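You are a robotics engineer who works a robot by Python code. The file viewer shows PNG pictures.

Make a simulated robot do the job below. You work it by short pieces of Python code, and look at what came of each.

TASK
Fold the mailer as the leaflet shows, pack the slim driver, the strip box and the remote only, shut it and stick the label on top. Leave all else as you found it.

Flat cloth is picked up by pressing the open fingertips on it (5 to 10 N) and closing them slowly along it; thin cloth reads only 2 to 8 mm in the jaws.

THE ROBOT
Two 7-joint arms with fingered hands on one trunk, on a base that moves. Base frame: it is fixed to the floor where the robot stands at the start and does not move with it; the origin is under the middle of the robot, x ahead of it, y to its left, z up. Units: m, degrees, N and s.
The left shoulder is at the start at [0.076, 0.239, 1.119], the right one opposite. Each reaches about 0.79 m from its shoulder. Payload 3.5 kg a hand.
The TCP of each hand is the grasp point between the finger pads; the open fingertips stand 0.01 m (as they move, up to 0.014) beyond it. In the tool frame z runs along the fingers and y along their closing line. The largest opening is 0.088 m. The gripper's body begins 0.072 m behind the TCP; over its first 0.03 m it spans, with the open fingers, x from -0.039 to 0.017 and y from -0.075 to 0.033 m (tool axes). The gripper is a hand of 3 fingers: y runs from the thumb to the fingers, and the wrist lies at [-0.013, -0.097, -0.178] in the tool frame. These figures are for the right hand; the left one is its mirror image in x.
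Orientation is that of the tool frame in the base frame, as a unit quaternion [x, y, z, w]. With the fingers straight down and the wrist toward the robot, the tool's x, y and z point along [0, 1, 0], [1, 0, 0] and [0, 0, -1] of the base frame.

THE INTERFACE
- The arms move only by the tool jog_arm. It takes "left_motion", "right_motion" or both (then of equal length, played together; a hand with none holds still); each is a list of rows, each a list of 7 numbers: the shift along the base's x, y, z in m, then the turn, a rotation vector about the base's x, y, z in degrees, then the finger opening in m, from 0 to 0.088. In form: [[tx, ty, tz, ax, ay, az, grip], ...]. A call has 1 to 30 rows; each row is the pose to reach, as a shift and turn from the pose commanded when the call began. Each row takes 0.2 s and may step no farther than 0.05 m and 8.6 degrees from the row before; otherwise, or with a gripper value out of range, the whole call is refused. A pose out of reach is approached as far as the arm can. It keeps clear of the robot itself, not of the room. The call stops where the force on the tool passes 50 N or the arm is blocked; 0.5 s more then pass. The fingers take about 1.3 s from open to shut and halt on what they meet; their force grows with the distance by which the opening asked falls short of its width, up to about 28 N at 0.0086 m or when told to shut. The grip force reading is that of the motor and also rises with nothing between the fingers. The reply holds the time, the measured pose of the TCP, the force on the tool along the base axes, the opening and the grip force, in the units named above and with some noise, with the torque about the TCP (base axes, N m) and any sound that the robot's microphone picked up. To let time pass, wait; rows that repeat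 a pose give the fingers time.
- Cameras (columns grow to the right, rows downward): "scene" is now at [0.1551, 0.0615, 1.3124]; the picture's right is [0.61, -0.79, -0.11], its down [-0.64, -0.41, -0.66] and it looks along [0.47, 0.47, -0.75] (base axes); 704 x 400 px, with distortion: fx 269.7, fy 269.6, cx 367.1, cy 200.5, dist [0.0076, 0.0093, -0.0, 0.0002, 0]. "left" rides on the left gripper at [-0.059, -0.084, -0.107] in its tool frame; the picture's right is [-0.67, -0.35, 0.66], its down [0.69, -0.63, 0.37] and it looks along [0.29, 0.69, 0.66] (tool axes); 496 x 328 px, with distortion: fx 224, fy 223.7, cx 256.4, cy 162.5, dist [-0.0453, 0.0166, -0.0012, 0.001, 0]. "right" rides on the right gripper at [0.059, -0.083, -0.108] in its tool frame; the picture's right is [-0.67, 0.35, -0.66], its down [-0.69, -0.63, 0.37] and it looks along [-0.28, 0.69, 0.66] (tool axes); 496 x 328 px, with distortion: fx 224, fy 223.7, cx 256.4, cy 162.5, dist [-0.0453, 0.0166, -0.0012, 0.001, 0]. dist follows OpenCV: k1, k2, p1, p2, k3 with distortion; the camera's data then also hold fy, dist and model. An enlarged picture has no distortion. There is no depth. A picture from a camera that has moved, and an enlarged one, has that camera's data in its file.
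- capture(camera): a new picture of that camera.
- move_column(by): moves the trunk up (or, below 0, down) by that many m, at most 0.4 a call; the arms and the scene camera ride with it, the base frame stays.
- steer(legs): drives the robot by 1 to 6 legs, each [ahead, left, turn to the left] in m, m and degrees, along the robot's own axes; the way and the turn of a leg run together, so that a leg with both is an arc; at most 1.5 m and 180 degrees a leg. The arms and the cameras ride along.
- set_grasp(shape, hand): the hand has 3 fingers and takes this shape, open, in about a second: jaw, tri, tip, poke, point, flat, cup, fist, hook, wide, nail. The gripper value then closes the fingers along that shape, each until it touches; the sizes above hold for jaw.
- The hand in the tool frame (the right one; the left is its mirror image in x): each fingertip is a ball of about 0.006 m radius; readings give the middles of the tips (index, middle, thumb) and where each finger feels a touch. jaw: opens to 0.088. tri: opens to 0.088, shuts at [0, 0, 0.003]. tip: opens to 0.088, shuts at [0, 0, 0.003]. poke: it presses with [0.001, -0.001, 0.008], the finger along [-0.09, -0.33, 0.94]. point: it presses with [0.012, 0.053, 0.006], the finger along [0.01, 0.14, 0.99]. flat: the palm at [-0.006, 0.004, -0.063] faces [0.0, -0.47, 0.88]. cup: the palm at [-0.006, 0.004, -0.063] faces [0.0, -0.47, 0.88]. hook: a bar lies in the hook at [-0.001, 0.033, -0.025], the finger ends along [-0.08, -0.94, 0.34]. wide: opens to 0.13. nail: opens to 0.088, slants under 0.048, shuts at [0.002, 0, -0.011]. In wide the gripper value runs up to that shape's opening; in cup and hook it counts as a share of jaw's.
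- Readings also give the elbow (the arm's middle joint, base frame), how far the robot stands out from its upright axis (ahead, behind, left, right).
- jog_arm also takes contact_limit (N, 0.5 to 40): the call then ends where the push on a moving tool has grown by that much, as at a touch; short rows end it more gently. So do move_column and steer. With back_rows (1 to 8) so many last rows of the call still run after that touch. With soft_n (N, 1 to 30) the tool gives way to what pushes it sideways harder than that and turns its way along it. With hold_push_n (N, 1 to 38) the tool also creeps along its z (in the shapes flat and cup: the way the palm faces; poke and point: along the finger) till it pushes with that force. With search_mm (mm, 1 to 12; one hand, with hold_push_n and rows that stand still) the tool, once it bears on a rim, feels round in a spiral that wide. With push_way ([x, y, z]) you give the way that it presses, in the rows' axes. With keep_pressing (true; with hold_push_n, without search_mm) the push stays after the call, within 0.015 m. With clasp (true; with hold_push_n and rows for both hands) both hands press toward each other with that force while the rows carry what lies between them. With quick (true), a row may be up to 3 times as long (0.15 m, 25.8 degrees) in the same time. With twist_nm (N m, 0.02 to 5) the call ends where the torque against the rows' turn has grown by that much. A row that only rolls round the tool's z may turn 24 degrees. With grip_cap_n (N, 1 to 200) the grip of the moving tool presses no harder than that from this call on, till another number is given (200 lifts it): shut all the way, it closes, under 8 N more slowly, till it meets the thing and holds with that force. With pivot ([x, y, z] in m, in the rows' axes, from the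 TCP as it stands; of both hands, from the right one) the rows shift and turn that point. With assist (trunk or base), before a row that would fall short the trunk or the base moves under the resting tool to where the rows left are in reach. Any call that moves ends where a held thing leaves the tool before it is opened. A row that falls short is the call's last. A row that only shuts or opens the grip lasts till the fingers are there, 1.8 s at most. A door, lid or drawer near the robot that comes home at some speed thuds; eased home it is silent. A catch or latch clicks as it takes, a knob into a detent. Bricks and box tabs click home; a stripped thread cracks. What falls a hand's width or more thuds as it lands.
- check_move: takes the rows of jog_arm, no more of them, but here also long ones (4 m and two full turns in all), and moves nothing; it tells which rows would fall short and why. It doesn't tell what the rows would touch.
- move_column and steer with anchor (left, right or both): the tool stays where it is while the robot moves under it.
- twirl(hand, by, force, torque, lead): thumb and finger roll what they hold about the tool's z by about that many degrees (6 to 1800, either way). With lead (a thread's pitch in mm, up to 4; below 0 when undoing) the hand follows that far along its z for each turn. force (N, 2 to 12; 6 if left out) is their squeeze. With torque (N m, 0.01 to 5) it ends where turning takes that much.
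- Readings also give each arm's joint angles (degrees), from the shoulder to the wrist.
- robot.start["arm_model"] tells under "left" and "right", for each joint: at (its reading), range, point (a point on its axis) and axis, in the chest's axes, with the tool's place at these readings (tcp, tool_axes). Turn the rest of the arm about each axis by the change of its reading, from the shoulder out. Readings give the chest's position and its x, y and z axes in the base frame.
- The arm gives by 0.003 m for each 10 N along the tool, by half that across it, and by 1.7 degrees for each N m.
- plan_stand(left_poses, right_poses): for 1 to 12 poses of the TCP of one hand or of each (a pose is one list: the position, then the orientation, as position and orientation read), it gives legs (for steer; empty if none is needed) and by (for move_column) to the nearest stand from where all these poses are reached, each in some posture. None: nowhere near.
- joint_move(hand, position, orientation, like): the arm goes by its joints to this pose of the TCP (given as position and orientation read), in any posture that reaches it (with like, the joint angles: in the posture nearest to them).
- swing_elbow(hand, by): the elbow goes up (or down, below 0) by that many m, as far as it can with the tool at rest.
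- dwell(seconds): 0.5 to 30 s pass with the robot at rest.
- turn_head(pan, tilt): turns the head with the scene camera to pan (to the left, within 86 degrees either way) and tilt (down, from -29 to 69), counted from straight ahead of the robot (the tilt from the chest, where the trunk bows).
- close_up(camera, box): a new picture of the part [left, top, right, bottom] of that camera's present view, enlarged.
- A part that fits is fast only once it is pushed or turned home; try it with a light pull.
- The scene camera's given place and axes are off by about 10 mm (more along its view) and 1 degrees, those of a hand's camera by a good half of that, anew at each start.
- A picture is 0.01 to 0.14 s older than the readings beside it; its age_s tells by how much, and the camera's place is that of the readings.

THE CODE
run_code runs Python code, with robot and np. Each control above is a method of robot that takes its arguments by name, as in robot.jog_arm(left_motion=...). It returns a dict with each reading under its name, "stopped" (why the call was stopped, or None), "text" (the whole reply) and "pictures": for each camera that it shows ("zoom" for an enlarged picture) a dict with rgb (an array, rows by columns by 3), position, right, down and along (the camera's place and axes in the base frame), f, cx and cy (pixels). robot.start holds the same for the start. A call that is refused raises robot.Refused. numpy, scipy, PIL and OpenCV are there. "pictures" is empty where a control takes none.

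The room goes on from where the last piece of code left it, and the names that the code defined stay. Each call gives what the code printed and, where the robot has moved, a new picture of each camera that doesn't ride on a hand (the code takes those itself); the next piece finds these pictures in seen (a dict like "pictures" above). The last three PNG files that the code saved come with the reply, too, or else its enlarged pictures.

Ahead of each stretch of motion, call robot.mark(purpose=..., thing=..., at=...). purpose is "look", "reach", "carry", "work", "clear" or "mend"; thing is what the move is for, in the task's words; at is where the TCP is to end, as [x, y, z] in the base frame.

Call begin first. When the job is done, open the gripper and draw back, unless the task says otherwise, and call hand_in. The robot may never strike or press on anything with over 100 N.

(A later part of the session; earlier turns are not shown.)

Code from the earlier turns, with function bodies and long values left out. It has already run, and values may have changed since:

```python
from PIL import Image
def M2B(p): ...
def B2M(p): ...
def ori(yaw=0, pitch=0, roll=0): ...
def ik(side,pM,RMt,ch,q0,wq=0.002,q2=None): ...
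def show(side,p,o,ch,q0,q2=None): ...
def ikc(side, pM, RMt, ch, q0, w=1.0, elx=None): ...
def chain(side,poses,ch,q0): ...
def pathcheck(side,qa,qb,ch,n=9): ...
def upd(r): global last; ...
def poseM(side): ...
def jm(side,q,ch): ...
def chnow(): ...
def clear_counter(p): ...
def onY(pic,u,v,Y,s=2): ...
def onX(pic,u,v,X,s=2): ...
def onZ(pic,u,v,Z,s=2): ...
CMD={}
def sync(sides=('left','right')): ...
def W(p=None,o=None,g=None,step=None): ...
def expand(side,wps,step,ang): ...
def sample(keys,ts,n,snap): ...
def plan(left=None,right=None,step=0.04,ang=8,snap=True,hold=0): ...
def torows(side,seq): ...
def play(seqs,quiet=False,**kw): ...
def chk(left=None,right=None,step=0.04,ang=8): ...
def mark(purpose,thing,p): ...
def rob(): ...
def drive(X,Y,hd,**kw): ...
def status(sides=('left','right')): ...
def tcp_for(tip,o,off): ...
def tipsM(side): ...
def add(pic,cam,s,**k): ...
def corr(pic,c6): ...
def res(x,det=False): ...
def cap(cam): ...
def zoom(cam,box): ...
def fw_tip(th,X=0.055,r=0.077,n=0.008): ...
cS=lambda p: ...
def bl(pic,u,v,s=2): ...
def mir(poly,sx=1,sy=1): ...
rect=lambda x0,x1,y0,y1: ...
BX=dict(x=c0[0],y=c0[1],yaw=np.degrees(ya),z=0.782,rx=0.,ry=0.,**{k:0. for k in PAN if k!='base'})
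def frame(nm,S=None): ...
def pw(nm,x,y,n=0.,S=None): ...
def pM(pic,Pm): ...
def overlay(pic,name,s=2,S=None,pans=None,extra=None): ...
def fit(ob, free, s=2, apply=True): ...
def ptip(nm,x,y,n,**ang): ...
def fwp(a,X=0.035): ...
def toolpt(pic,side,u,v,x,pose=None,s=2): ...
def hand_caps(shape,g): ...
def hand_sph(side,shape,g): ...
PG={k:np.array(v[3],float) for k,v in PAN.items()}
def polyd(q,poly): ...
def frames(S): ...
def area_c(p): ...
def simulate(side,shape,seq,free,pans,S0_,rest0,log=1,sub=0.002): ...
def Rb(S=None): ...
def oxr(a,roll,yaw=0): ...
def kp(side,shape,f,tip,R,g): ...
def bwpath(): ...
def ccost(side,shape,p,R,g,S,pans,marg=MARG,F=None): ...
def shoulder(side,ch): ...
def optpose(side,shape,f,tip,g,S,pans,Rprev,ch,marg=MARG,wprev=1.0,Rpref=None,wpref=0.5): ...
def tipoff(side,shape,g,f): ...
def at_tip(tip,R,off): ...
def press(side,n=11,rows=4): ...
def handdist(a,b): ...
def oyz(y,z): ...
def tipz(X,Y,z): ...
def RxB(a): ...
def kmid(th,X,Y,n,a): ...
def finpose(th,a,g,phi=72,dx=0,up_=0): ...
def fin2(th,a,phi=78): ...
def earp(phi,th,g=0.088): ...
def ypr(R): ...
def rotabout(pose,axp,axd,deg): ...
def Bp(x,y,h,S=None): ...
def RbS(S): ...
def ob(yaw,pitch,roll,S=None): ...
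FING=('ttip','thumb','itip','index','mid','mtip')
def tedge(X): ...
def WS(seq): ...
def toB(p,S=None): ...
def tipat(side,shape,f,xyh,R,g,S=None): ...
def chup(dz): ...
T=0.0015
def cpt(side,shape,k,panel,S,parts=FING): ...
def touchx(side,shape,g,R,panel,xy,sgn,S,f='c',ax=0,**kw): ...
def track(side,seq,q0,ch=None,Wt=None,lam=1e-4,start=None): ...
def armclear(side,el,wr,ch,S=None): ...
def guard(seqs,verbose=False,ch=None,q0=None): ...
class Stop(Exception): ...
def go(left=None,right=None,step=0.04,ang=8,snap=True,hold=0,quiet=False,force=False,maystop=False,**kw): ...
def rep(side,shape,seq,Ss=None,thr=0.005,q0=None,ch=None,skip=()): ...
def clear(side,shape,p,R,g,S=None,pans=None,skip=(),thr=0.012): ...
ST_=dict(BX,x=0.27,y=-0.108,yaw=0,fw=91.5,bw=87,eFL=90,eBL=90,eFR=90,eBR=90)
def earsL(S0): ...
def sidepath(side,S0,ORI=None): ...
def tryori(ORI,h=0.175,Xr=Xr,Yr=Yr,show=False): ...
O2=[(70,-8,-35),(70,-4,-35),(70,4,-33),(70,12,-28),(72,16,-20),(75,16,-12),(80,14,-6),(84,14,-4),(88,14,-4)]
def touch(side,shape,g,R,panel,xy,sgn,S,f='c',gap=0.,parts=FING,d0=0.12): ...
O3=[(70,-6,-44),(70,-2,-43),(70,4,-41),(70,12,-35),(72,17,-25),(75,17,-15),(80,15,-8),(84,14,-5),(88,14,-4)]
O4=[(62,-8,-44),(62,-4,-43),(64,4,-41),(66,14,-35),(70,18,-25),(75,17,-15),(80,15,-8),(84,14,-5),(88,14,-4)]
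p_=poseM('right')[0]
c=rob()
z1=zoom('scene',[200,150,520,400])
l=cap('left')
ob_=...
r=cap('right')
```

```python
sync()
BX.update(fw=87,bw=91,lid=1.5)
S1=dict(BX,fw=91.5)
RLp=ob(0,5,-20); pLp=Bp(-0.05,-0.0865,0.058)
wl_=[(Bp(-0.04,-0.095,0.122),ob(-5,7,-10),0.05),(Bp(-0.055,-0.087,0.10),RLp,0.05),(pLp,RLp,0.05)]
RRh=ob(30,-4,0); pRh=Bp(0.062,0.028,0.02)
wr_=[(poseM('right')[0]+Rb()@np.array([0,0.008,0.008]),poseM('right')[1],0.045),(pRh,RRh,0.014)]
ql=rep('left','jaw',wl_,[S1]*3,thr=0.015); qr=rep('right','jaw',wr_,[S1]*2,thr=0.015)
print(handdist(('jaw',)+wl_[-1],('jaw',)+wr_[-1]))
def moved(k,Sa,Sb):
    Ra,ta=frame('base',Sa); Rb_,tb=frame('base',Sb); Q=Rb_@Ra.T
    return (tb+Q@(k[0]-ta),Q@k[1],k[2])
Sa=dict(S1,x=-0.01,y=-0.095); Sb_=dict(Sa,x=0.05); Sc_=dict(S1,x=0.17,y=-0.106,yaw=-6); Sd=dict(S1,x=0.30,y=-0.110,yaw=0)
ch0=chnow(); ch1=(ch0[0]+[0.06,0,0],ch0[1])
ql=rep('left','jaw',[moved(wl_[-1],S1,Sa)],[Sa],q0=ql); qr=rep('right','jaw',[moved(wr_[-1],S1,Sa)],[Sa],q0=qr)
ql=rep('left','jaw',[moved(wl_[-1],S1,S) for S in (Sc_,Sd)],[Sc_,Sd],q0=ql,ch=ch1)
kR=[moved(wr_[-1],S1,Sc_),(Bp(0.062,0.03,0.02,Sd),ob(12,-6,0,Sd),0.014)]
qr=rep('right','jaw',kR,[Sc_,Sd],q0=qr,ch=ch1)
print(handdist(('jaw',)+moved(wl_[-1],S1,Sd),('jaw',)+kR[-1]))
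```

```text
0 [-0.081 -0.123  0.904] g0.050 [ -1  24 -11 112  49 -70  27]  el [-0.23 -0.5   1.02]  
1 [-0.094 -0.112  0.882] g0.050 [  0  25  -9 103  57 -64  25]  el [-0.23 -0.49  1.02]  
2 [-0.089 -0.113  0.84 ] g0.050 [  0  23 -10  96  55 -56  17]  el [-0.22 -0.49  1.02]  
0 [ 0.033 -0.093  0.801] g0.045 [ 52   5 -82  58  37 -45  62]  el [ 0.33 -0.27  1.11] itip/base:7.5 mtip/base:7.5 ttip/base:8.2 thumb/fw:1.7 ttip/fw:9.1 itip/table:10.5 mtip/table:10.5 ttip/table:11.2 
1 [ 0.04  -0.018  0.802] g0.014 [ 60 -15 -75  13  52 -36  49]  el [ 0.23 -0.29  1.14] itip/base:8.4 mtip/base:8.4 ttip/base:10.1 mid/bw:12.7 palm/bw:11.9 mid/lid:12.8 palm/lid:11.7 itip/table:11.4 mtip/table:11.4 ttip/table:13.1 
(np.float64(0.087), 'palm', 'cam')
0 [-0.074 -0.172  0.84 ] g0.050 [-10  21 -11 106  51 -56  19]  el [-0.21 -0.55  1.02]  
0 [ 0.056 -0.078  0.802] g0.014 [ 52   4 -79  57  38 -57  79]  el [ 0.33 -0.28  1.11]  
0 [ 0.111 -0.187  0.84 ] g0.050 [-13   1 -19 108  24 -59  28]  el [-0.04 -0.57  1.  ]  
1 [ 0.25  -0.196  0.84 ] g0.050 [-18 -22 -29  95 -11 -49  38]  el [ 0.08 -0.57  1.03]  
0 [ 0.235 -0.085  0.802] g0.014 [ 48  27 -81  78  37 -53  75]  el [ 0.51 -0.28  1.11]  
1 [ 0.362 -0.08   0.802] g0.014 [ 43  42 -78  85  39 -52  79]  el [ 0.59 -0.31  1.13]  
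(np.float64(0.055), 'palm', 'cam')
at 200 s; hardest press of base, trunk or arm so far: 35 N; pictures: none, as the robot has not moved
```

```python
RRp=ob(0,5,22); pRp=Bp(0.06,-0.0865,0.058)
wr_=[(Bp(0.068,-0.042,0.035),ob(44,0,2),0.05),(Bp(0.068,-0.05,0.108),ob(22,3,12),0.05),(Bp(0.074,-0.085,0.112),RRp,0.05),(pRp,RRp,0.05)]
sq=plan(right=WS(wr_),step=0.025)['right']
qr=rep('right','jaw',sq,[S1]*len(sq),thr=0.012)
pl_,Rl_=poseM('left')[:2]
print([handdist(('jaw',pl_,Rl_,0),('jaw',)+k) for k in wr_])
qr=rep('right','jaw',[moved(wr_[-1],S1,Sa)],[Sa],q0=qr)
qr=rep('right','jaw',[moved(wr_[-1],S1,S) for S in (Sc_,Sd)],[Sc_,Sd],q0=qr,ch=ch1)
kR=[(Bp(0.066,-0.08,0.112,Sd),ob(4,3,12,Sd),0.03),(Bp(0.064,0.0,0.11,Sd),ob(12,0,4,Sd),0.014),(Bp(0.062,0.035,0.012,Sd),ob(12,0,0,Sd),0.014)]
qr=rep('right','jaw',kR,[Sd]*3,q0=qr,ch=ch1)
```

```text
0 [ 0.033 -0.094  0.805] g0.050 [ 51   6 -81  60  36 -47  64]  el [ 0.34 -0.28  1.1 ] itip/base:12.0 mtip/base:11.7 thumb/fw:-1.0 ttip/fw:5.4 
1 [ 0.035 -0.088  0.817] g0.050 [ 52   7 -79  62  37 -48  66]  el [ 0.34 -0.27  1.11] thumb/fw:4.7 ttip/fw:10.9 
2 [ 0.034 -0.09   0.835] g0.050 [ 50   9 -76  69  34 -54  74]  el [ 0.35 -0.28  1.1 ] thumb/fw:3.7 ttip/fw:6.2 
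3 [ 0.034 -0.092  0.854] g0.050 [ 48  10 -73  74  33 -60  81]  el [ 0.36 -0.28  1.1 ] thumb/fw:0.9 ttip/fw:1.8 
4 [ 0.034 -0.094  0.872] g0.050 [ 46  11 -70  79  31 -66  88]  el [ 0.37 -0.29  1.09] thumb/fw:10.4 ttip/fw:1.5 
5 [ 0.033 -0.096  0.89 ] g0.050 [ 44  11 -67  83  30 -73  94]  el [ 0.37 -0.29  1.09] ttip/fw:11.0 
6 [ 0.033 -0.105  0.891] g0.050 [ 40  10 -65  85  25 -76 101]  el [ 0.37 -0.31  1.07] ttip/fw:10.9 
7 [ 0.033 -0.114  0.892] g0.050 [ 37   9 -64  87  21 -80 108]  el [ 0.37 -0.32  1.06]  
8 [ 0.033 -0.123  0.893] g0.050 [ 33   7 -63  89  17 -84 114]  el [ 0.36 -0.34  1.05]  
9 [ 0.033 -0.132  0.894] g0.050 [ 30   5 -62  90  12 -87 119]  el [ 0.36 -0.36  1.04]  
10 [ 0.029 -0.131  0.876] g0.050 [ 30   4 -64  86  10 -83 121]  el [ 0.35 -0.36  1.04]  
11 [ 0.024 -0.131  0.858] g0.050 [ 30   3 -66  82   8 -80 122]  el [ 0.35 -0.36  1.04]  
12 [ 0.019 -0.131  0.84 ] g0.050 [ 31   2 -67  77   6 -76 123]  el [ 0.34 -0.35  1.04]  
[(np.float64(0.064), 'index', 'wrist'), (np.float64(0.038), 'wrist', 'cam'), (np.float64(0.012), 'cam', 'cam'), (np.float64(0.018), 'cam', 'cam')]
0 [ 0.035 -0.19   0.84 ] g0.050 [ 22   6 -70  89   2 -84 126]  el [ 0.36 -0.39  1.02]  
0 [ 0.221 -0.198  0.84 ] g0.050 [ 19  30 -70 108   5 -75 123]  el [ 0.55 -0.41  1.04]  ARM-counter:27
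1 [ 0.36  -0.196  0.84 ] g0.050 [ 19  57 -71 114  -1 -49 120]  el [ 0.66 -0.42  1.13]  
0 [ 0.366 -0.19   0.894] g0.030 [ 30  62 -74 125  19 -64 112]  el [ 0.67 -0.38  1.17]  
1 [ 0.364 -0.11   0.892] g0.014 [ 46  57 -79 110  35 -58  94]  el [ 0.64 -0.32  1.19]  
2 [ 0.362 -0.075  0.794] g0.014 [ 43  43 -82  85  26 -47  90]  el [ 0.59 -0.31  1.13] itip/base:1.3 mtip/base:1.3 ttip/base:1.2 itip/table:4.3 mtip/table:4.3 ttip/table:4.2
at 200 s; hardest press of base, trunk or arm so far: 35 N; pictures: none, as the robot has not moved
```

```python
RLp=ob(0,3,-40); pLp=Bp(-0.095,-0.0865,0.06)
wl_=[(Bp(-0.07,-0.10,0.122),ob(-6,6,-20),0.05),(Bp(-0.118,-0.087,0.10),RLp,0.05),(pLp,RLp,0.05)]
wr_=[(poseM('right')[0]+Rb()@np.array([0,0.008,0.008]),poseM('right')[1],0.045),(Bp(0.068,-0.01,0.02),ob(40,-2,0),0.014)]
ql=rep('left','jaw',wl_,[S1]*3,thr=0.015); qr=rep('right','jaw',wr_,[S1]*2,thr=0.01)
Sa=dict(S1,x=-0.01,y=-0.095); Sc_=dict(S1,x=0.18,y=-0.106,yaw=-6); Sd=dict(S1,x=0.295,y=-0.110,yaw=0)
ch1=(ch0[0]+[0.075,0,0],ch0[1])
ql=rep('left','jaw',[moved(wl_[-1],S1,Sa)],[Sa],q0=ql); qr=rep('right','jaw',[moved(wr_[-1],S1,Sa)],[Sa],q0=qr)
ql=rep('left','jaw',[moved(wl_[-1],S1,S) for S in (Sc_,Sd)],[Sc_,Sd],q0=ql,ch=ch1)
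kR=[(Bp(0.064,0.02,0.02,Sc_),ob(30,-4,0,Sc_),0.014),(Bp(0.06,0.035,0.02,Sd),ob(12,-6,0,Sd),0.014)]
qr=rep('right','jaw',kR,[Sc_,Sd],q0=qr,ch=ch1)
S0=dict(ST_,x=0.295,y=-0.11)
pre,B_,Sb,tr,C_,Sc=earsL(S0); K,SS=sidepath('left',S0,O3)
out=[(Bp(-0.175,-0.05,0.055,S0),ob(-66,12,0,S0),0.005),(Bp(-0.235,-0.12,0.03,S0),K[0][1],0.005),(K[0][0]+[0,-0.045,0.0],K[0][1],0.005)]
q=ql
for nm,sq in (('pre',pre),('B',B_),('tr',tr),('C',C_),('out',out),('K',K)):
    o=track('left',sq,q,ch1); q=o[-1][0]; Q=np.array([k[0] for k in o])
    print('  ',nm,'elX %.3f %.3f'%(min(k[1][0] for k in o),max(k[1][0] for k in o)),'err %.3f'%max(k[2] for k in o),q.round(),'q6',Q[:,5].min().round(),Q[:,5].max().round())
```

```text
0 [-0.111 -0.122  0.904] g0.050 [  0  32  -8 106  68 -64  20]  el [-0.27 -0.5   1.04]  ARM-wall:25
1 [-0.156 -0.102  0.882] g0.050 [  5  34  -3  83  99 -63   5]  el [-0.28 -0.47  1.05] wrist/WALL:-5.2 ARM-wall:7
2 [-0.133 -0.105  0.842] g0.050 [  5  29  -5  78  96 -60  -2]  el [-0.25 -0.47  1.04] palm/eFL:13.3 
0 [ 0.033 -0.093  0.801] g0.045 [ 52   5 -82  58  37 -45  62]  el [ 0.33 -0.27  1.11] itip/base:7.5 mtip/base:7.5 ttip/base:8.2 thumb/fw:1.7 ttip/fw:9.1 
1 [ 0.04  -0.057  0.802] g0.014 [ 54   1 -80  47  41 -44  61]  el [ 0.31 -0.27  1.12] itip/base:8.9 mtip/base:8.9 ttip/base:9.7 
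0 [-0.118 -0.164  0.842] g0.050 [ -6  29  -5  91  92 -57   1]  el [-0.25 -0.53  1.03]  
0 [ 0.055 -0.116  0.802] g0.014 [ 47  10 -80  69  33 -57  74]  el [ 0.36 -0.28  1.09]  
0 [ 0.076 -0.182  0.842] g0.050 [-11  15 -13 102  63 -52  18]  el [-0.11 -0.55  1.01]  
1 [ 0.2   -0.196  0.842] g0.050 [-17  -8 -19 102  33 -48  24]  el [ 0.02 -0.58  1.01]  
0 [ 0.246 -0.093  0.802] g0.014 [ 45  26 -78  80  36 -56  74]  el [ 0.52 -0.29  1.11]  
1 [ 0.355 -0.075  0.802] g0.014 [ 42  39 -75  83  39 -55  77]  el [ 0.58 -0.3   1.12] mid/bw:3.8 palm/bw:3.4 mid/lid:4.3 palm/lid:3.3 
   pre elX -0.081 -0.055 err 0.000 [ 19.   5.  -2.  64.  67. -60.  14.] q6 -74.0 -60.0
   B elX -0.057 -0.031 err 0.000 [ 21.   2.  -8.  59.  81. -66. -16.] q6 -66.0 -60.0
   tr elX -0.115 -0.064 err 0.000 [-17.  12. -18. 106.  63. -53. -64.] q6 -77.0 -53.0
   C elX -0.101 -0.069 err 0.000 [ 10.   9. -23.  80.  80. -64. -40.] q6 -64.0 -52.0
   out elX -0.122 -0.073 err 0.000 [-17.  20. -27.  88.  11. -13. -55.] q6 -68.0 -13.0
   K elX -0.238 -0.124 err 0.000 [ 38.  39. -62.  93. 101. -44. -44.] q6 -44.0 -15.0
at 200 s; hardest press of base, trunk or arm so far: 35 N; pictures: none, as the robot has not moved
```

```python
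RLp=ob(0,3,-27); pLp=Bp(-0.082,-0.0865,0.06)
wl_=[(Bp(-0.045,-0.10,0.122),ob(-8,7,-10),0.05),(Bp(-0.078,-0.087,0.105),RLp,0.05),(pLp,RLp,0.05)]
ql=rep('left','jaw',wl_,[S1]*3,thr=0.015)
mark('reach','mailer front wall (to slide the blank)',pLp)
w=WS(wl_); w[0]['step']=0.012
go(left=w,right=WS(wr_),step=0.02)
BX['fw']=91.5
z1=zoom('scene',[200,150,520,400]); overlay(z1,'z1.png')
l=cap('left'); overlay(l,'l.png'); r=cap('right'); overlay(r,'r.png')
```

```text
0 [-0.086 -0.127  0.904] g0.050 [ -1  28 -12 112  53 -68  24]  el [-0.24 -0.5   1.03]  
1 [-0.117 -0.108  0.887] g0.050 [  2  30  -7  98  72 -63  20]  el [-0.26 -0.48  1.04]  
2 [-0.121 -0.107  0.842] g0.050 [  3  27  -7  89  73 -57  10]  el [-0.25 -0.48  1.03]  
t 203.1 stopped: None
left p [-0.1223 -0.1058  0.8433] ypr [ -9.6   2.9 -27. ] F [-0.2 -0.6  0.1] w 0.0483 gf 0.2 el [-0.25 -0.48  1.03] q [  2  28  -8  90  73 -57  11]
right p [ 0.0381 -0.0572  0.8024] ypr [30.3 -2.3  0.4] F [ 0.6 -0.6  0. ] w 0.0129 gf 0.0 el [ 0.31 -0.27  1.12] q [ 54   2 -78  50  41 -46  62]
at 203 s; hardest press of base, trunk or arm so far: 35 N; pictures: scene, z1.png, l.png, r.png
```

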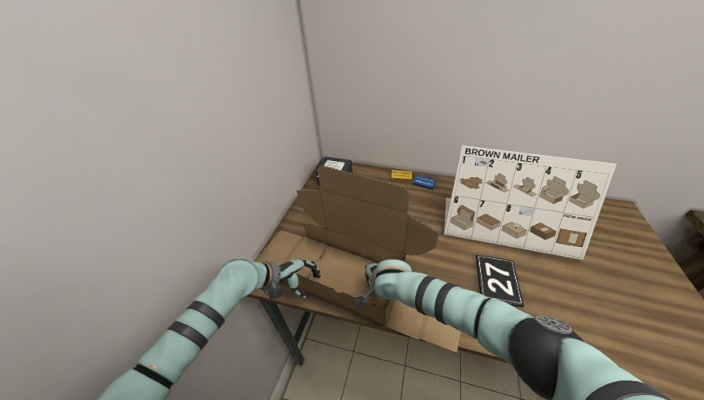

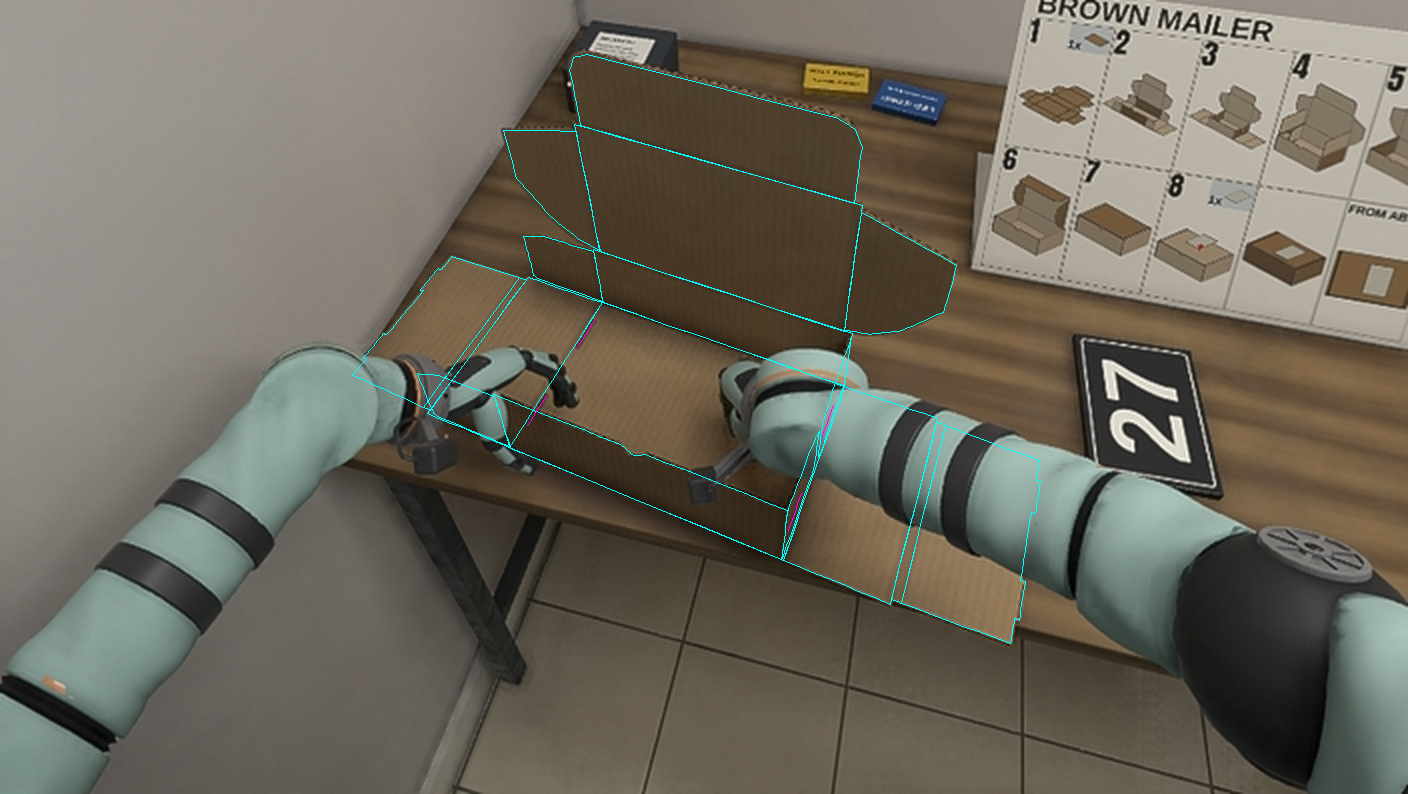

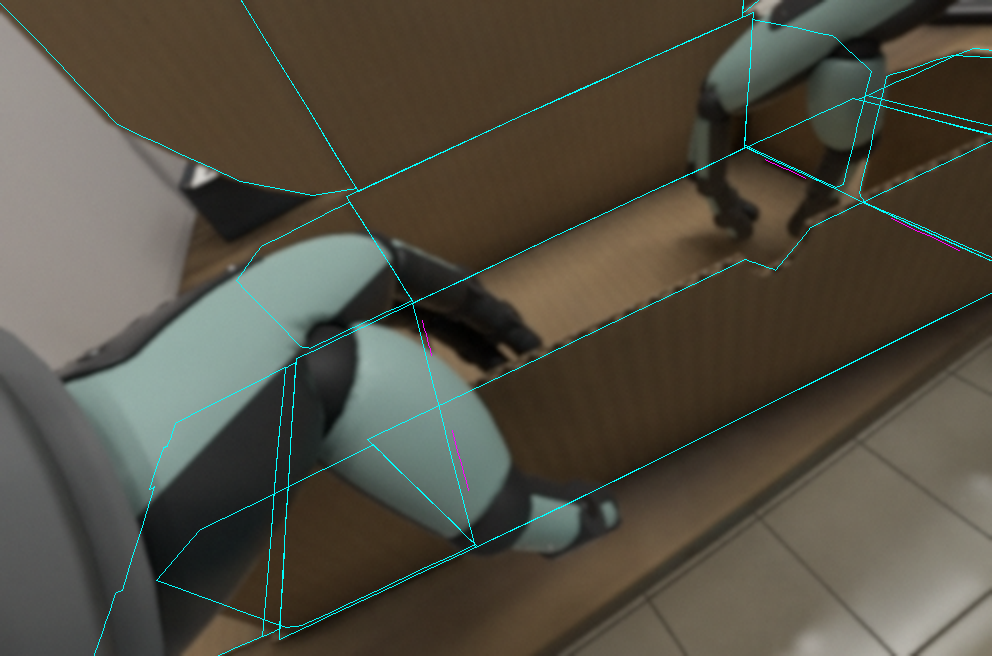

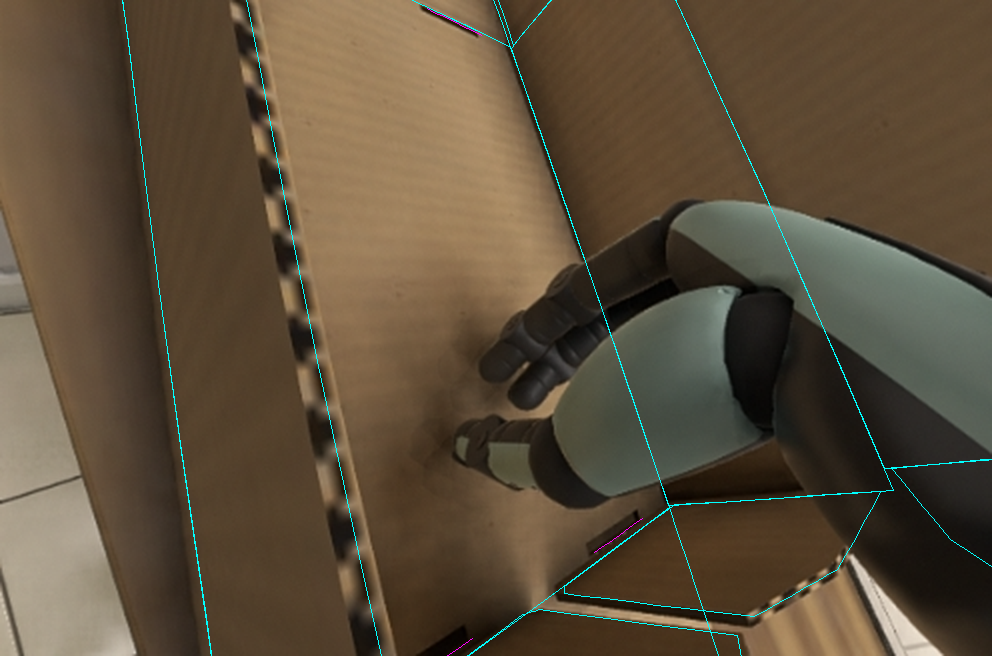

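```python
BX['fw']=90.7; S1=dict(BX)
mark('carry','mailer blank (to the table edge)',moved(wl_[-1],S1,Sa)[0])
go(left=[W(None,None,0.0,)],hold=3)
Sa=dict(S1,x=-0.005,y=-0.097)
kl=CMD['left']; kr=CMD['right']
go(left=[W(*moved(kl,S1,Sa))],right=[W(*moved(kr,S1,Sa))],step=0.014)
BX.update(Sa)
z1=zoom('scene',[200,150,520,400]); overlay(z1,'z1.png')
l=cap('left'); overlay(l,'l.png')
```

```text
t 206.4 stopped: None
left p [-0.1224 -0.106   0.8433] ypr [ -9.7   3.1 -27. ] F [ 0.1 -0.6 -0.4] w 0.0001 gf 27.8 el [-0.25 -0.48  1.03] q [  2  28  -8  90  73 -57  11]
  > left_touch: [[-0.0052, 0.0012, 0.0018], [0.0092, -0.0008, 0.0028], [-0.0012, -0.0031, 0.0018]]
t 208.0 stopped: None
left p [-0.1015 -0.1693  0.8415] ypr [ -9.6   3.1 -27. ] F [-0.   0.7 -0.7] w 0.0 gf 27.5 el [-0.24 -0.54  1.03] q [ -9  27  -8 103  67 -56  14]
right p [ 0.0593 -0.1174  0.8031] ypr [30.3 -2.2  0. ] F [-0.5 -0.5  0.2] w 0.0129 gf 0.2 el [ 0.37 -0.28  1.09] q [ 47  11 -79  72  33 -58  75]
  > left_touch: [[-0.0063, 0.0013, 0.0021], [0.009, -0.0009, 0.0018], [-0.0013, -0.0029, 0.0007]]
at 208 s; hardest press of base, trunk or arm so far: 35 N; pictures: scene, z1.png, l.png
```

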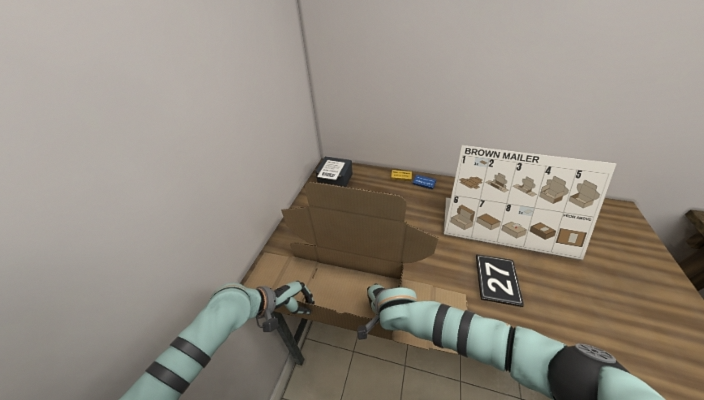

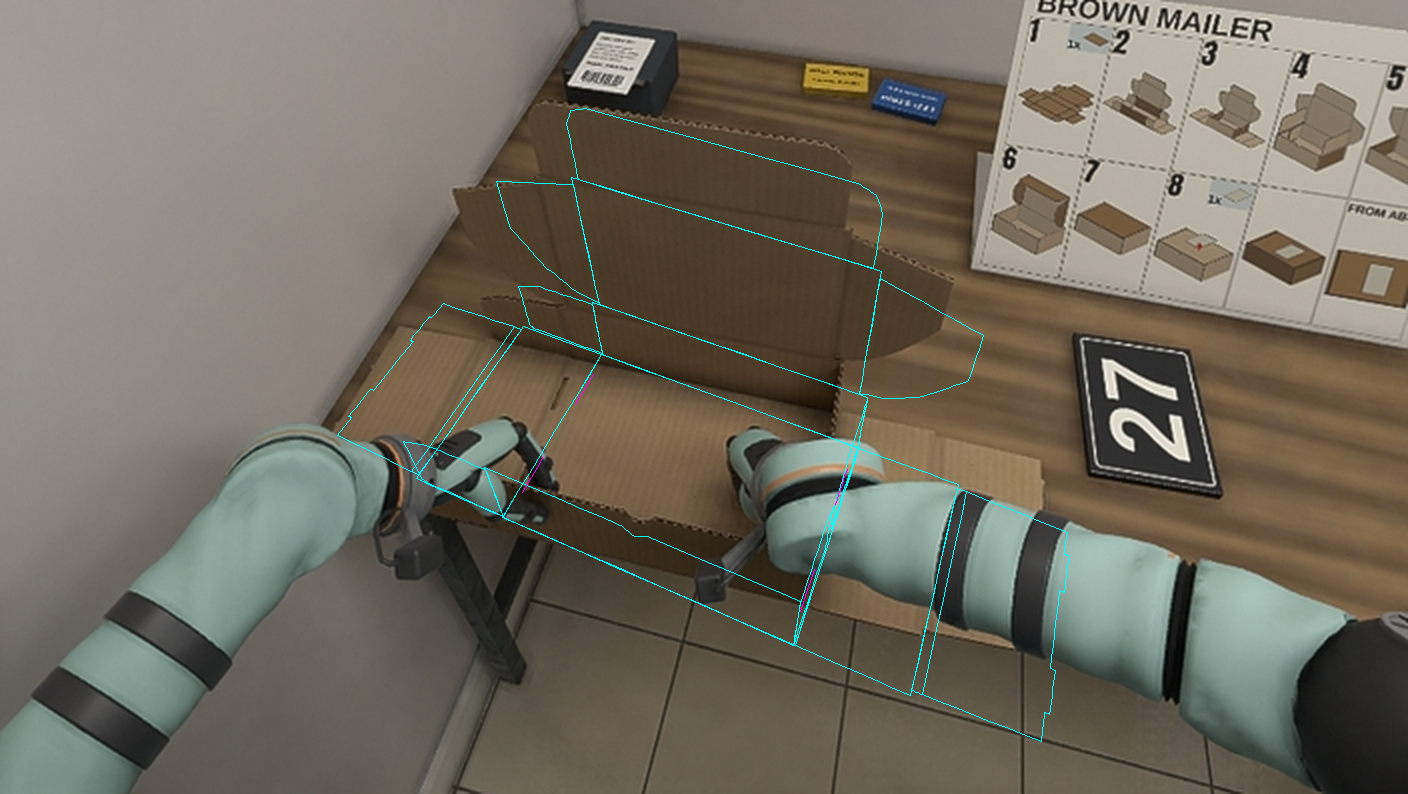

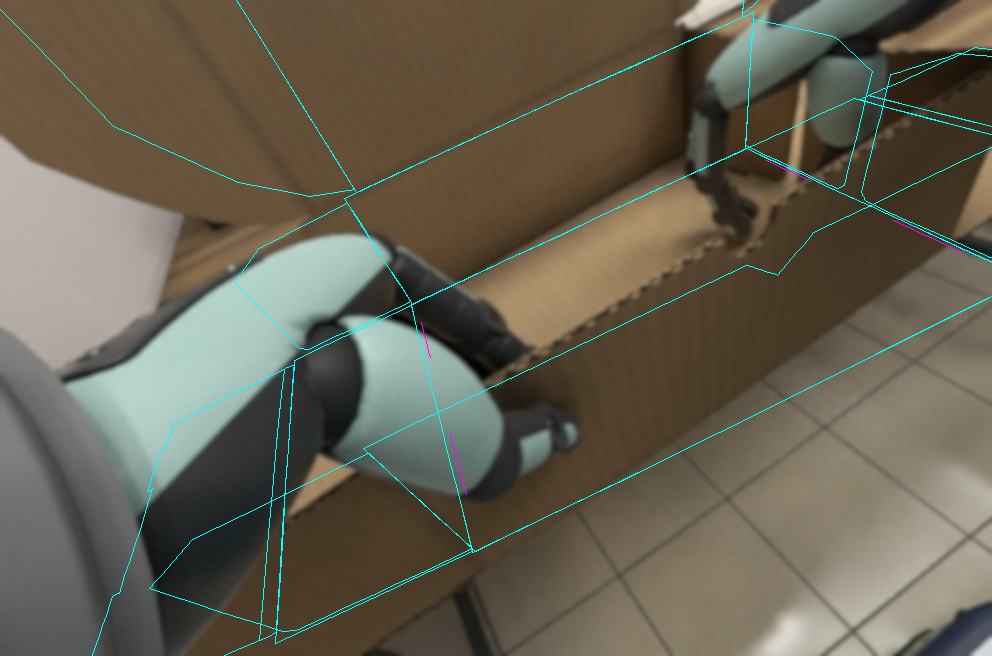

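```python
BX.update(x=-0.02,y=-0.083,yaw=-0.5)
ob_=[(z1,'iL',(-0.313,0.0805,T),(399,325)),(z1,'iR',(0.313,0.0805,T),(1041,459)),(z1,'sR',(0.2205,0.0875,T),(936,430)),
(z1,'wL',(-0.2,0.309),(453,189)),(z1,'wR',(0.2,0.309),(953,279)),(z1,'bw',(0.13,0.174),(843,360)),(z1,'eBL',(-0.212,0.157),(481,299)),
(z1,'base',(-0.127,0.0635,T),(566,379)),(z1,'fw',(0.011,-0.1735),(657,518)),(l,'fw',(0.13,-0.0878),(960,234))]
fit(ob_,['x','y','yaw','bw','fw','lid'])
overlay(z1,'z1.png'); r=cap('right'); overlay(r,'r.png'); print(toB(poseM('right')[0]),toB(poseM('left')[0]))
```

```text
{'x': -0.0165, 'y': -0.0871, 'yaw': -0.3438, 'bw': 90.6283, 'fw': 93.677, 'lid': 0.5437} res mm [ 0.2  3.7 -1.   0.2 -1.1  0.8  2.9  1.4  1.4 -0.   1.3 -0.4  0.2  1.
  0.7 -0.4 -0.6 -0.2 -4.9  8.7]
[ 0.076  -0.0298  0.0211] [-0.0845 -0.0827  0.0595]
at 208 s; hardest press of base, trunk or arm so far: 35 N; pictures: z1.png, r.png
```

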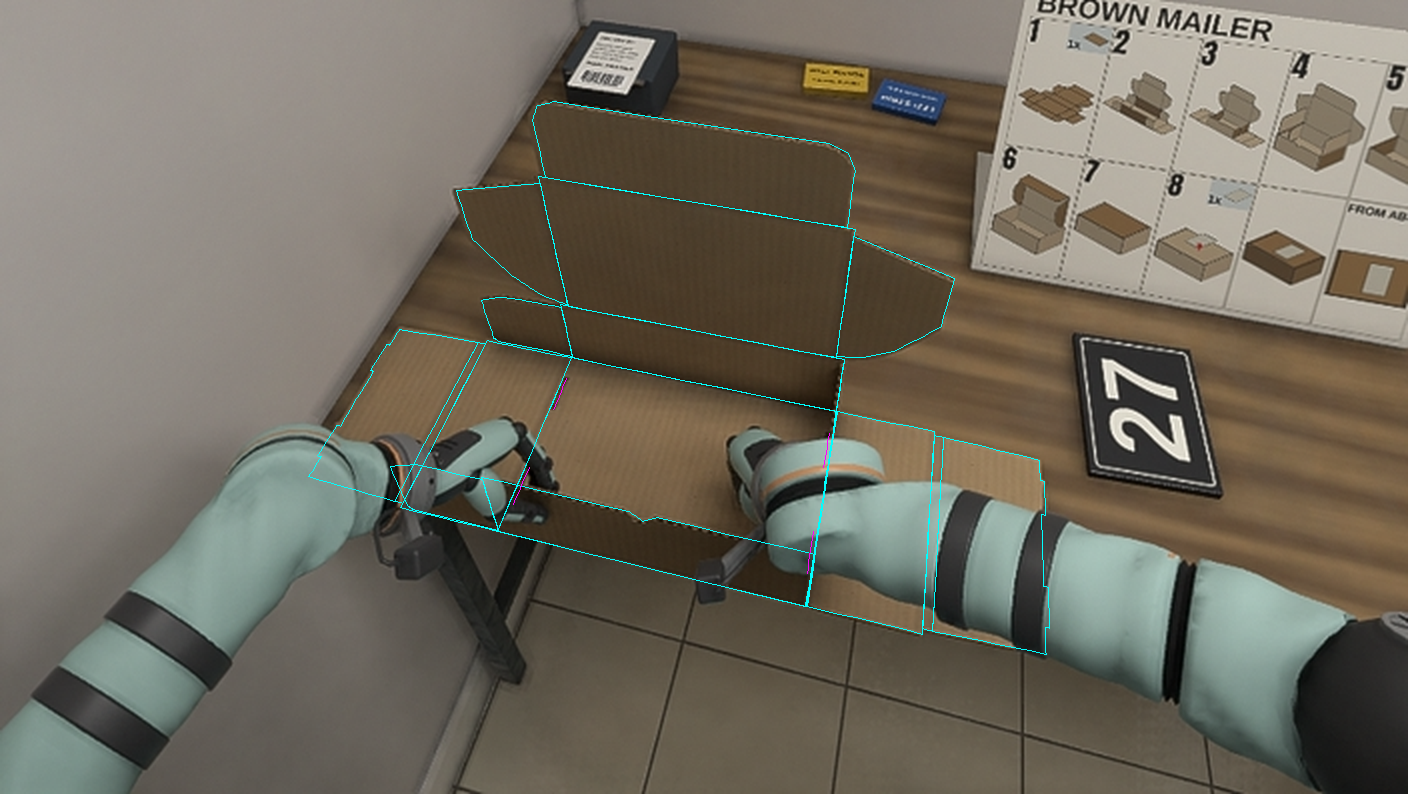

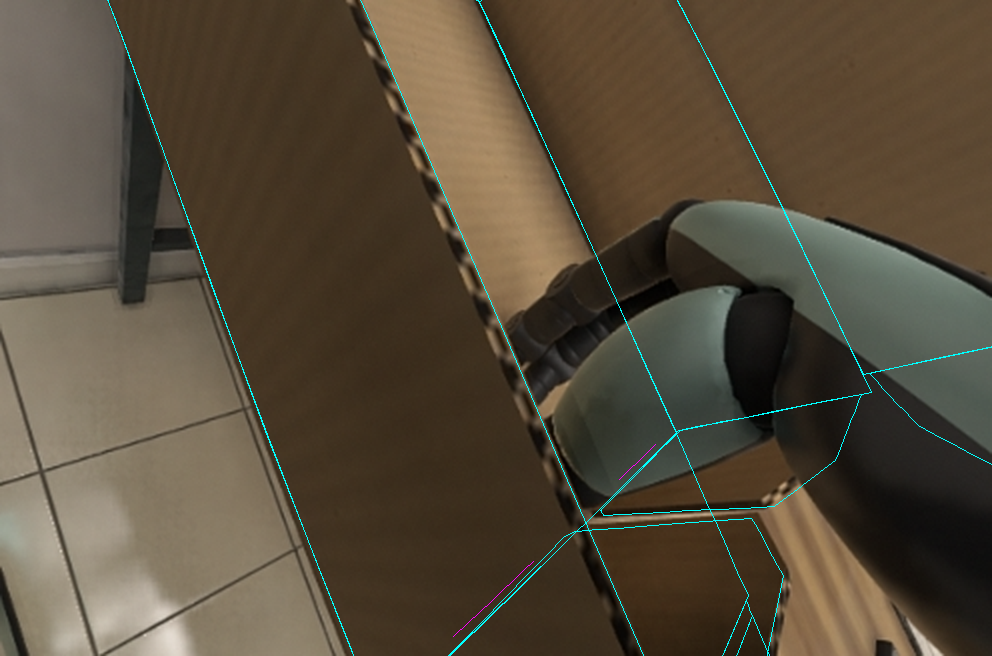

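```python
BX['fw']=92.5; S1=dict(BX)
def guideR(S,xb=0.062,o=(30,-2,0)):
    R=ob(*o,S); p=Bp(xb,-0.02,0.021,S); F=frames(S)['fw']; Pn,Rn,Nn=hand_sph('right','jaw',0.014); m=Nn=='thumb'
    for _ in range(20):
        e=(polyd((Pn[m]@R.T+p-F[1])@F[0],PG['fw'])-Rn[m]-.0015).min()+0.001; p=p-RbS(S)[:,1]*e*0.9
    return (p,R,0.014)
pinB=toB(poseM('left')[0]); RLq=CMD['left'][1]
def pinL(S): return (Bp(pinB[0],pinB[1],0.0605,S),RLq,0.0)
Sa=dict(S1,x=0.0,y=-0.112,yaw=-2.5)
print(toB(guideR(Sa)[0],Sa),clear('right','jaw',*guideR(Sa),Sa,thr=0.01))
mark('carry','mailer blank (to the right, along the table edge)',pinL(dict(Sa,x=0.295))[0])
go(left=[W(*pinL(Sa))],right=[W(*guideR(Sa))],step=0.012)
BX.update(Sa)
z1=zoom('scene',[200,150,520,400]); overlay(z1,'z1.png')
```

```text
[ 0.062  -0.0467  0.021 ] {('itip', 'base'): 9.9, ('mtip', 'base'): 9.9, ('thumb', 'fw'): -1.0}
t 209.2 stopped: None
left p [-0.0878 -0.1906  0.8423] ypr [ -9.6   3.1 -27.2] F [0.1 0.3 0.1] w 0.0 gf 27.9 el [-0.24 -0.56  1.03] q [-13  25  -9 107  64 -56  15]
right p [ 0.0604 -0.161   0.8049] ypr [27.5 -2.1  0.2] F [-0.1  0.2  0.8] w 0.0129 gf 0.0 el [ 0.38 -0.3   1.07] q [ 41  12 -78  81  28 -68  83]
  > left_touch: [[-0.0049, 0.002, 0.0017], [0.01, -0.0014, 0.0027], [-0.0007, -0.0035, 0.001]]
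at 209 s; hardest press of base, trunk or arm so far: 35 N; pictures: scene, z1.png
```

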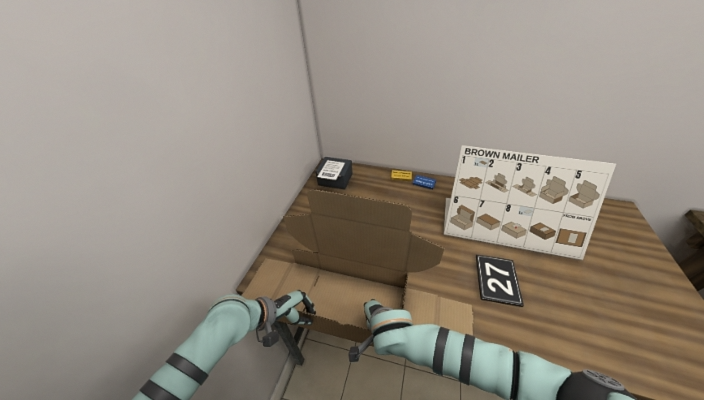

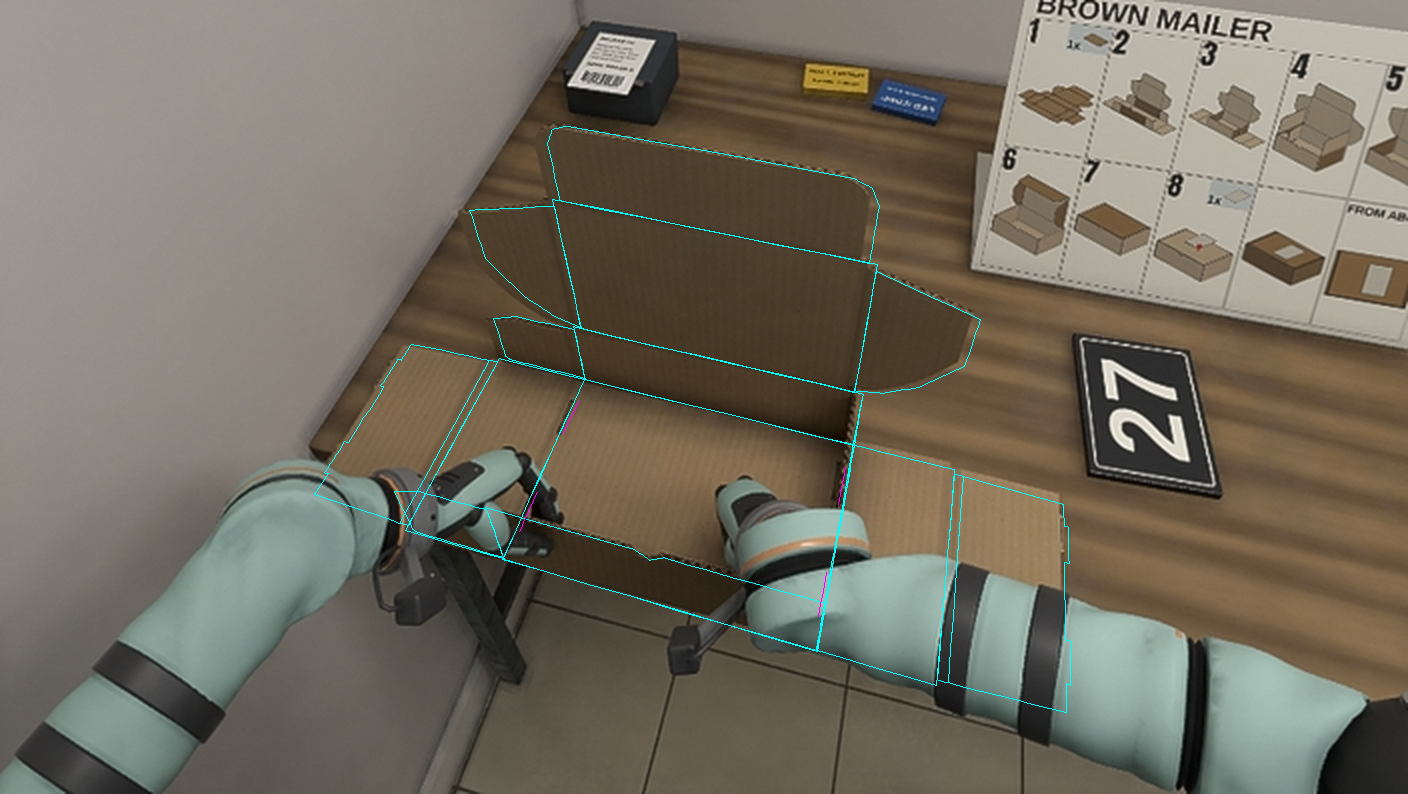

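```python
c=rob()
drive(c[0]+0.078,c[1],c[2]); status()
BX.update(x=BX['x']-0.005+0.078,y=-0.110,yaw=-1.3)
z1=zoom('scene',[180,150,540,400]); overlay(z1,'z1.png')
```

```text
robot [ 0.2076 -0.5301  0.4203]
t 210.7 stopped: None
left p [-0.0071 -0.1903  0.8434] ypr [ -9.5   3.  -26.9] F [0.3 0.5 0.1] w 0.0 gf 27.9 el [-0.16 -0.56  1.03] q [-13  25  -9 107  64 -56  15]
right p [ 0.1405 -0.1606  0.8038] ypr [27.4 -2.2  0.5] F [-0.2 -0.5 -0.2] w 0.0129 gf 0.1 el [ 0.46 -0.3   1.07] q [ 41  12 -78  81  28 -68  83]
  > left_touch: [[-0.0045, 0.0011, 0.0016], [0.0092, -0.0011, 0.0031], [-0.0001, -0.0029, 0.0009]]
at 211 s; hardest press of base, trunk or arm so far: 35 N; pictures: scene, z1.png
```

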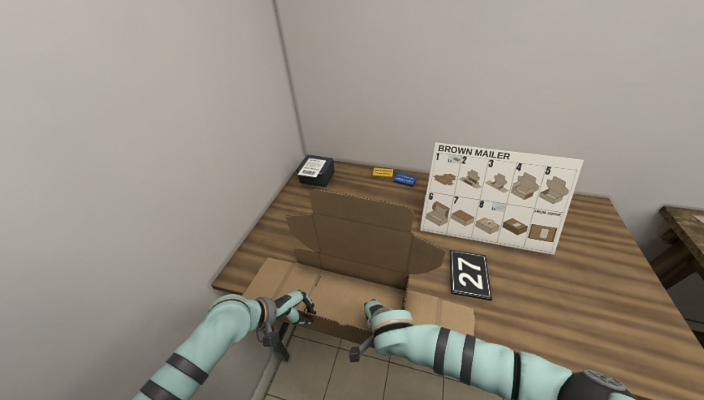

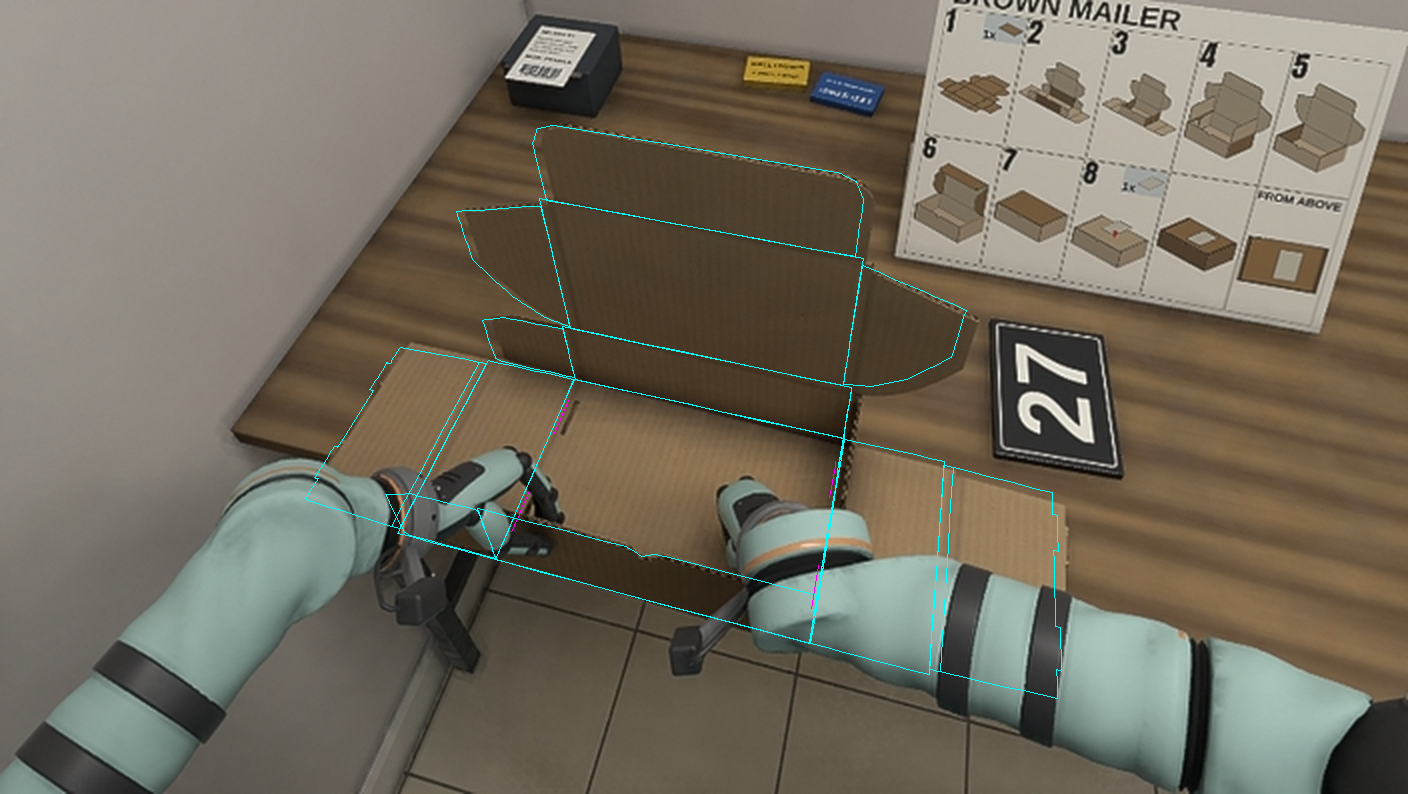

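```python
BX.update(x=0.081,y=-0.112,yaw=-2.7)
wl_=[W(CMD['left'][0]+[0.21,-0.001,0],None,0)]; wr_=[W(CMD['right'][0]+[0.21,0.003,0],None,0.014)]
print(guard(plan(wl_,wr_,step=0.02),True)); chk(wl_,wr_)
```

```text
guard left {'wall': np.float64(0.152), 'counter': np.float64(0.405), 'table': np.float64(0.192), 'leaf': np.float64(0.492), 'box': np.float64(0.194)} err 0.000 q end [-11.  -4. -23. 103.  27. -59.  28.] q2 -4.0 23.0 q4 103.0 108.0 |q6| 56.0 60.0 el [ 0.   -0.55  1.  ]
guard right {'wall': np.float64(0.514), 'counter': np.float64(0.069), 'table': np.float64(0.161), 'leaf': np.float64(0.416), 'box': np.float64(0.136)} err 0.000 q end [ 36.  47. -79. 101.  26. -50.  76.] q2 15.0 47.0 q4 83.0 101.0 |q6| 50.0 67.0 el [ 0.63 -0.34  1.12]
True
every row is in reach
left fingertips at the last pose, as now bent (base frame): [[0.468, 0.155, 0.843], [0.463, 0.166, 0.836], [0.458, 0.156, 0.842]]
right fingertips at the last pose, as now bent (base frame): [[0.562, 0.053, 0.801], [0.573, 0.044, 0.801], [0.55, 0.029, 0.802]]
at 211 s; hardest press of base, trunk or arm so far: 35 N; pictures: scene
```

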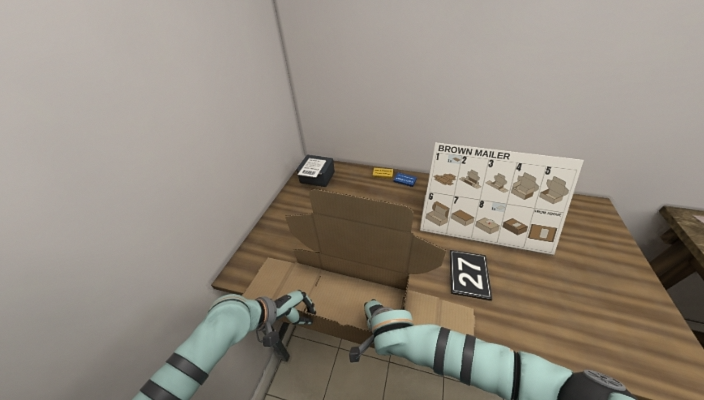

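```python
pics={k:v for k,v in globals().items() if isinstance(v,dict) and 'rgb' in v and 'along' in v}
pics.update({'start_'+k:v for k,v in robot.start['pictures'].items()})
tgt=np.array([0.62,-0.40,0.97]); good=[]
for k,v in pics.items():
    d=M2B(tgt)-np.array(v['position']); zc=d@np.array(v['along'])
    if zc>0.05:
        u=v['cx']+v['f']*(d@np.array(v['right']))/zc; w_=v['cy']+v['f']*(d@np.array(v['down']))/zc
        h_,wd=v['rgb'].shape[:2]
        if -20<u<wd+20 and -20<w_<h_+20: good.append(k); print(k,round(u),round(w_))
print(len(pics))
for i,k in enumerate(good[:3]): Image.fromarray(np.asarray(pics[k]['rgb']).astype('uint8')).save('c%d.png'%i)
```

```text
S2 84 269
S3 589 261
S4 658 385
cs3 591 262
86
at 211 s; hardest press of base, trunk or arm so far: 35 N; pictures: c0.png, c1.png, c2.png
```

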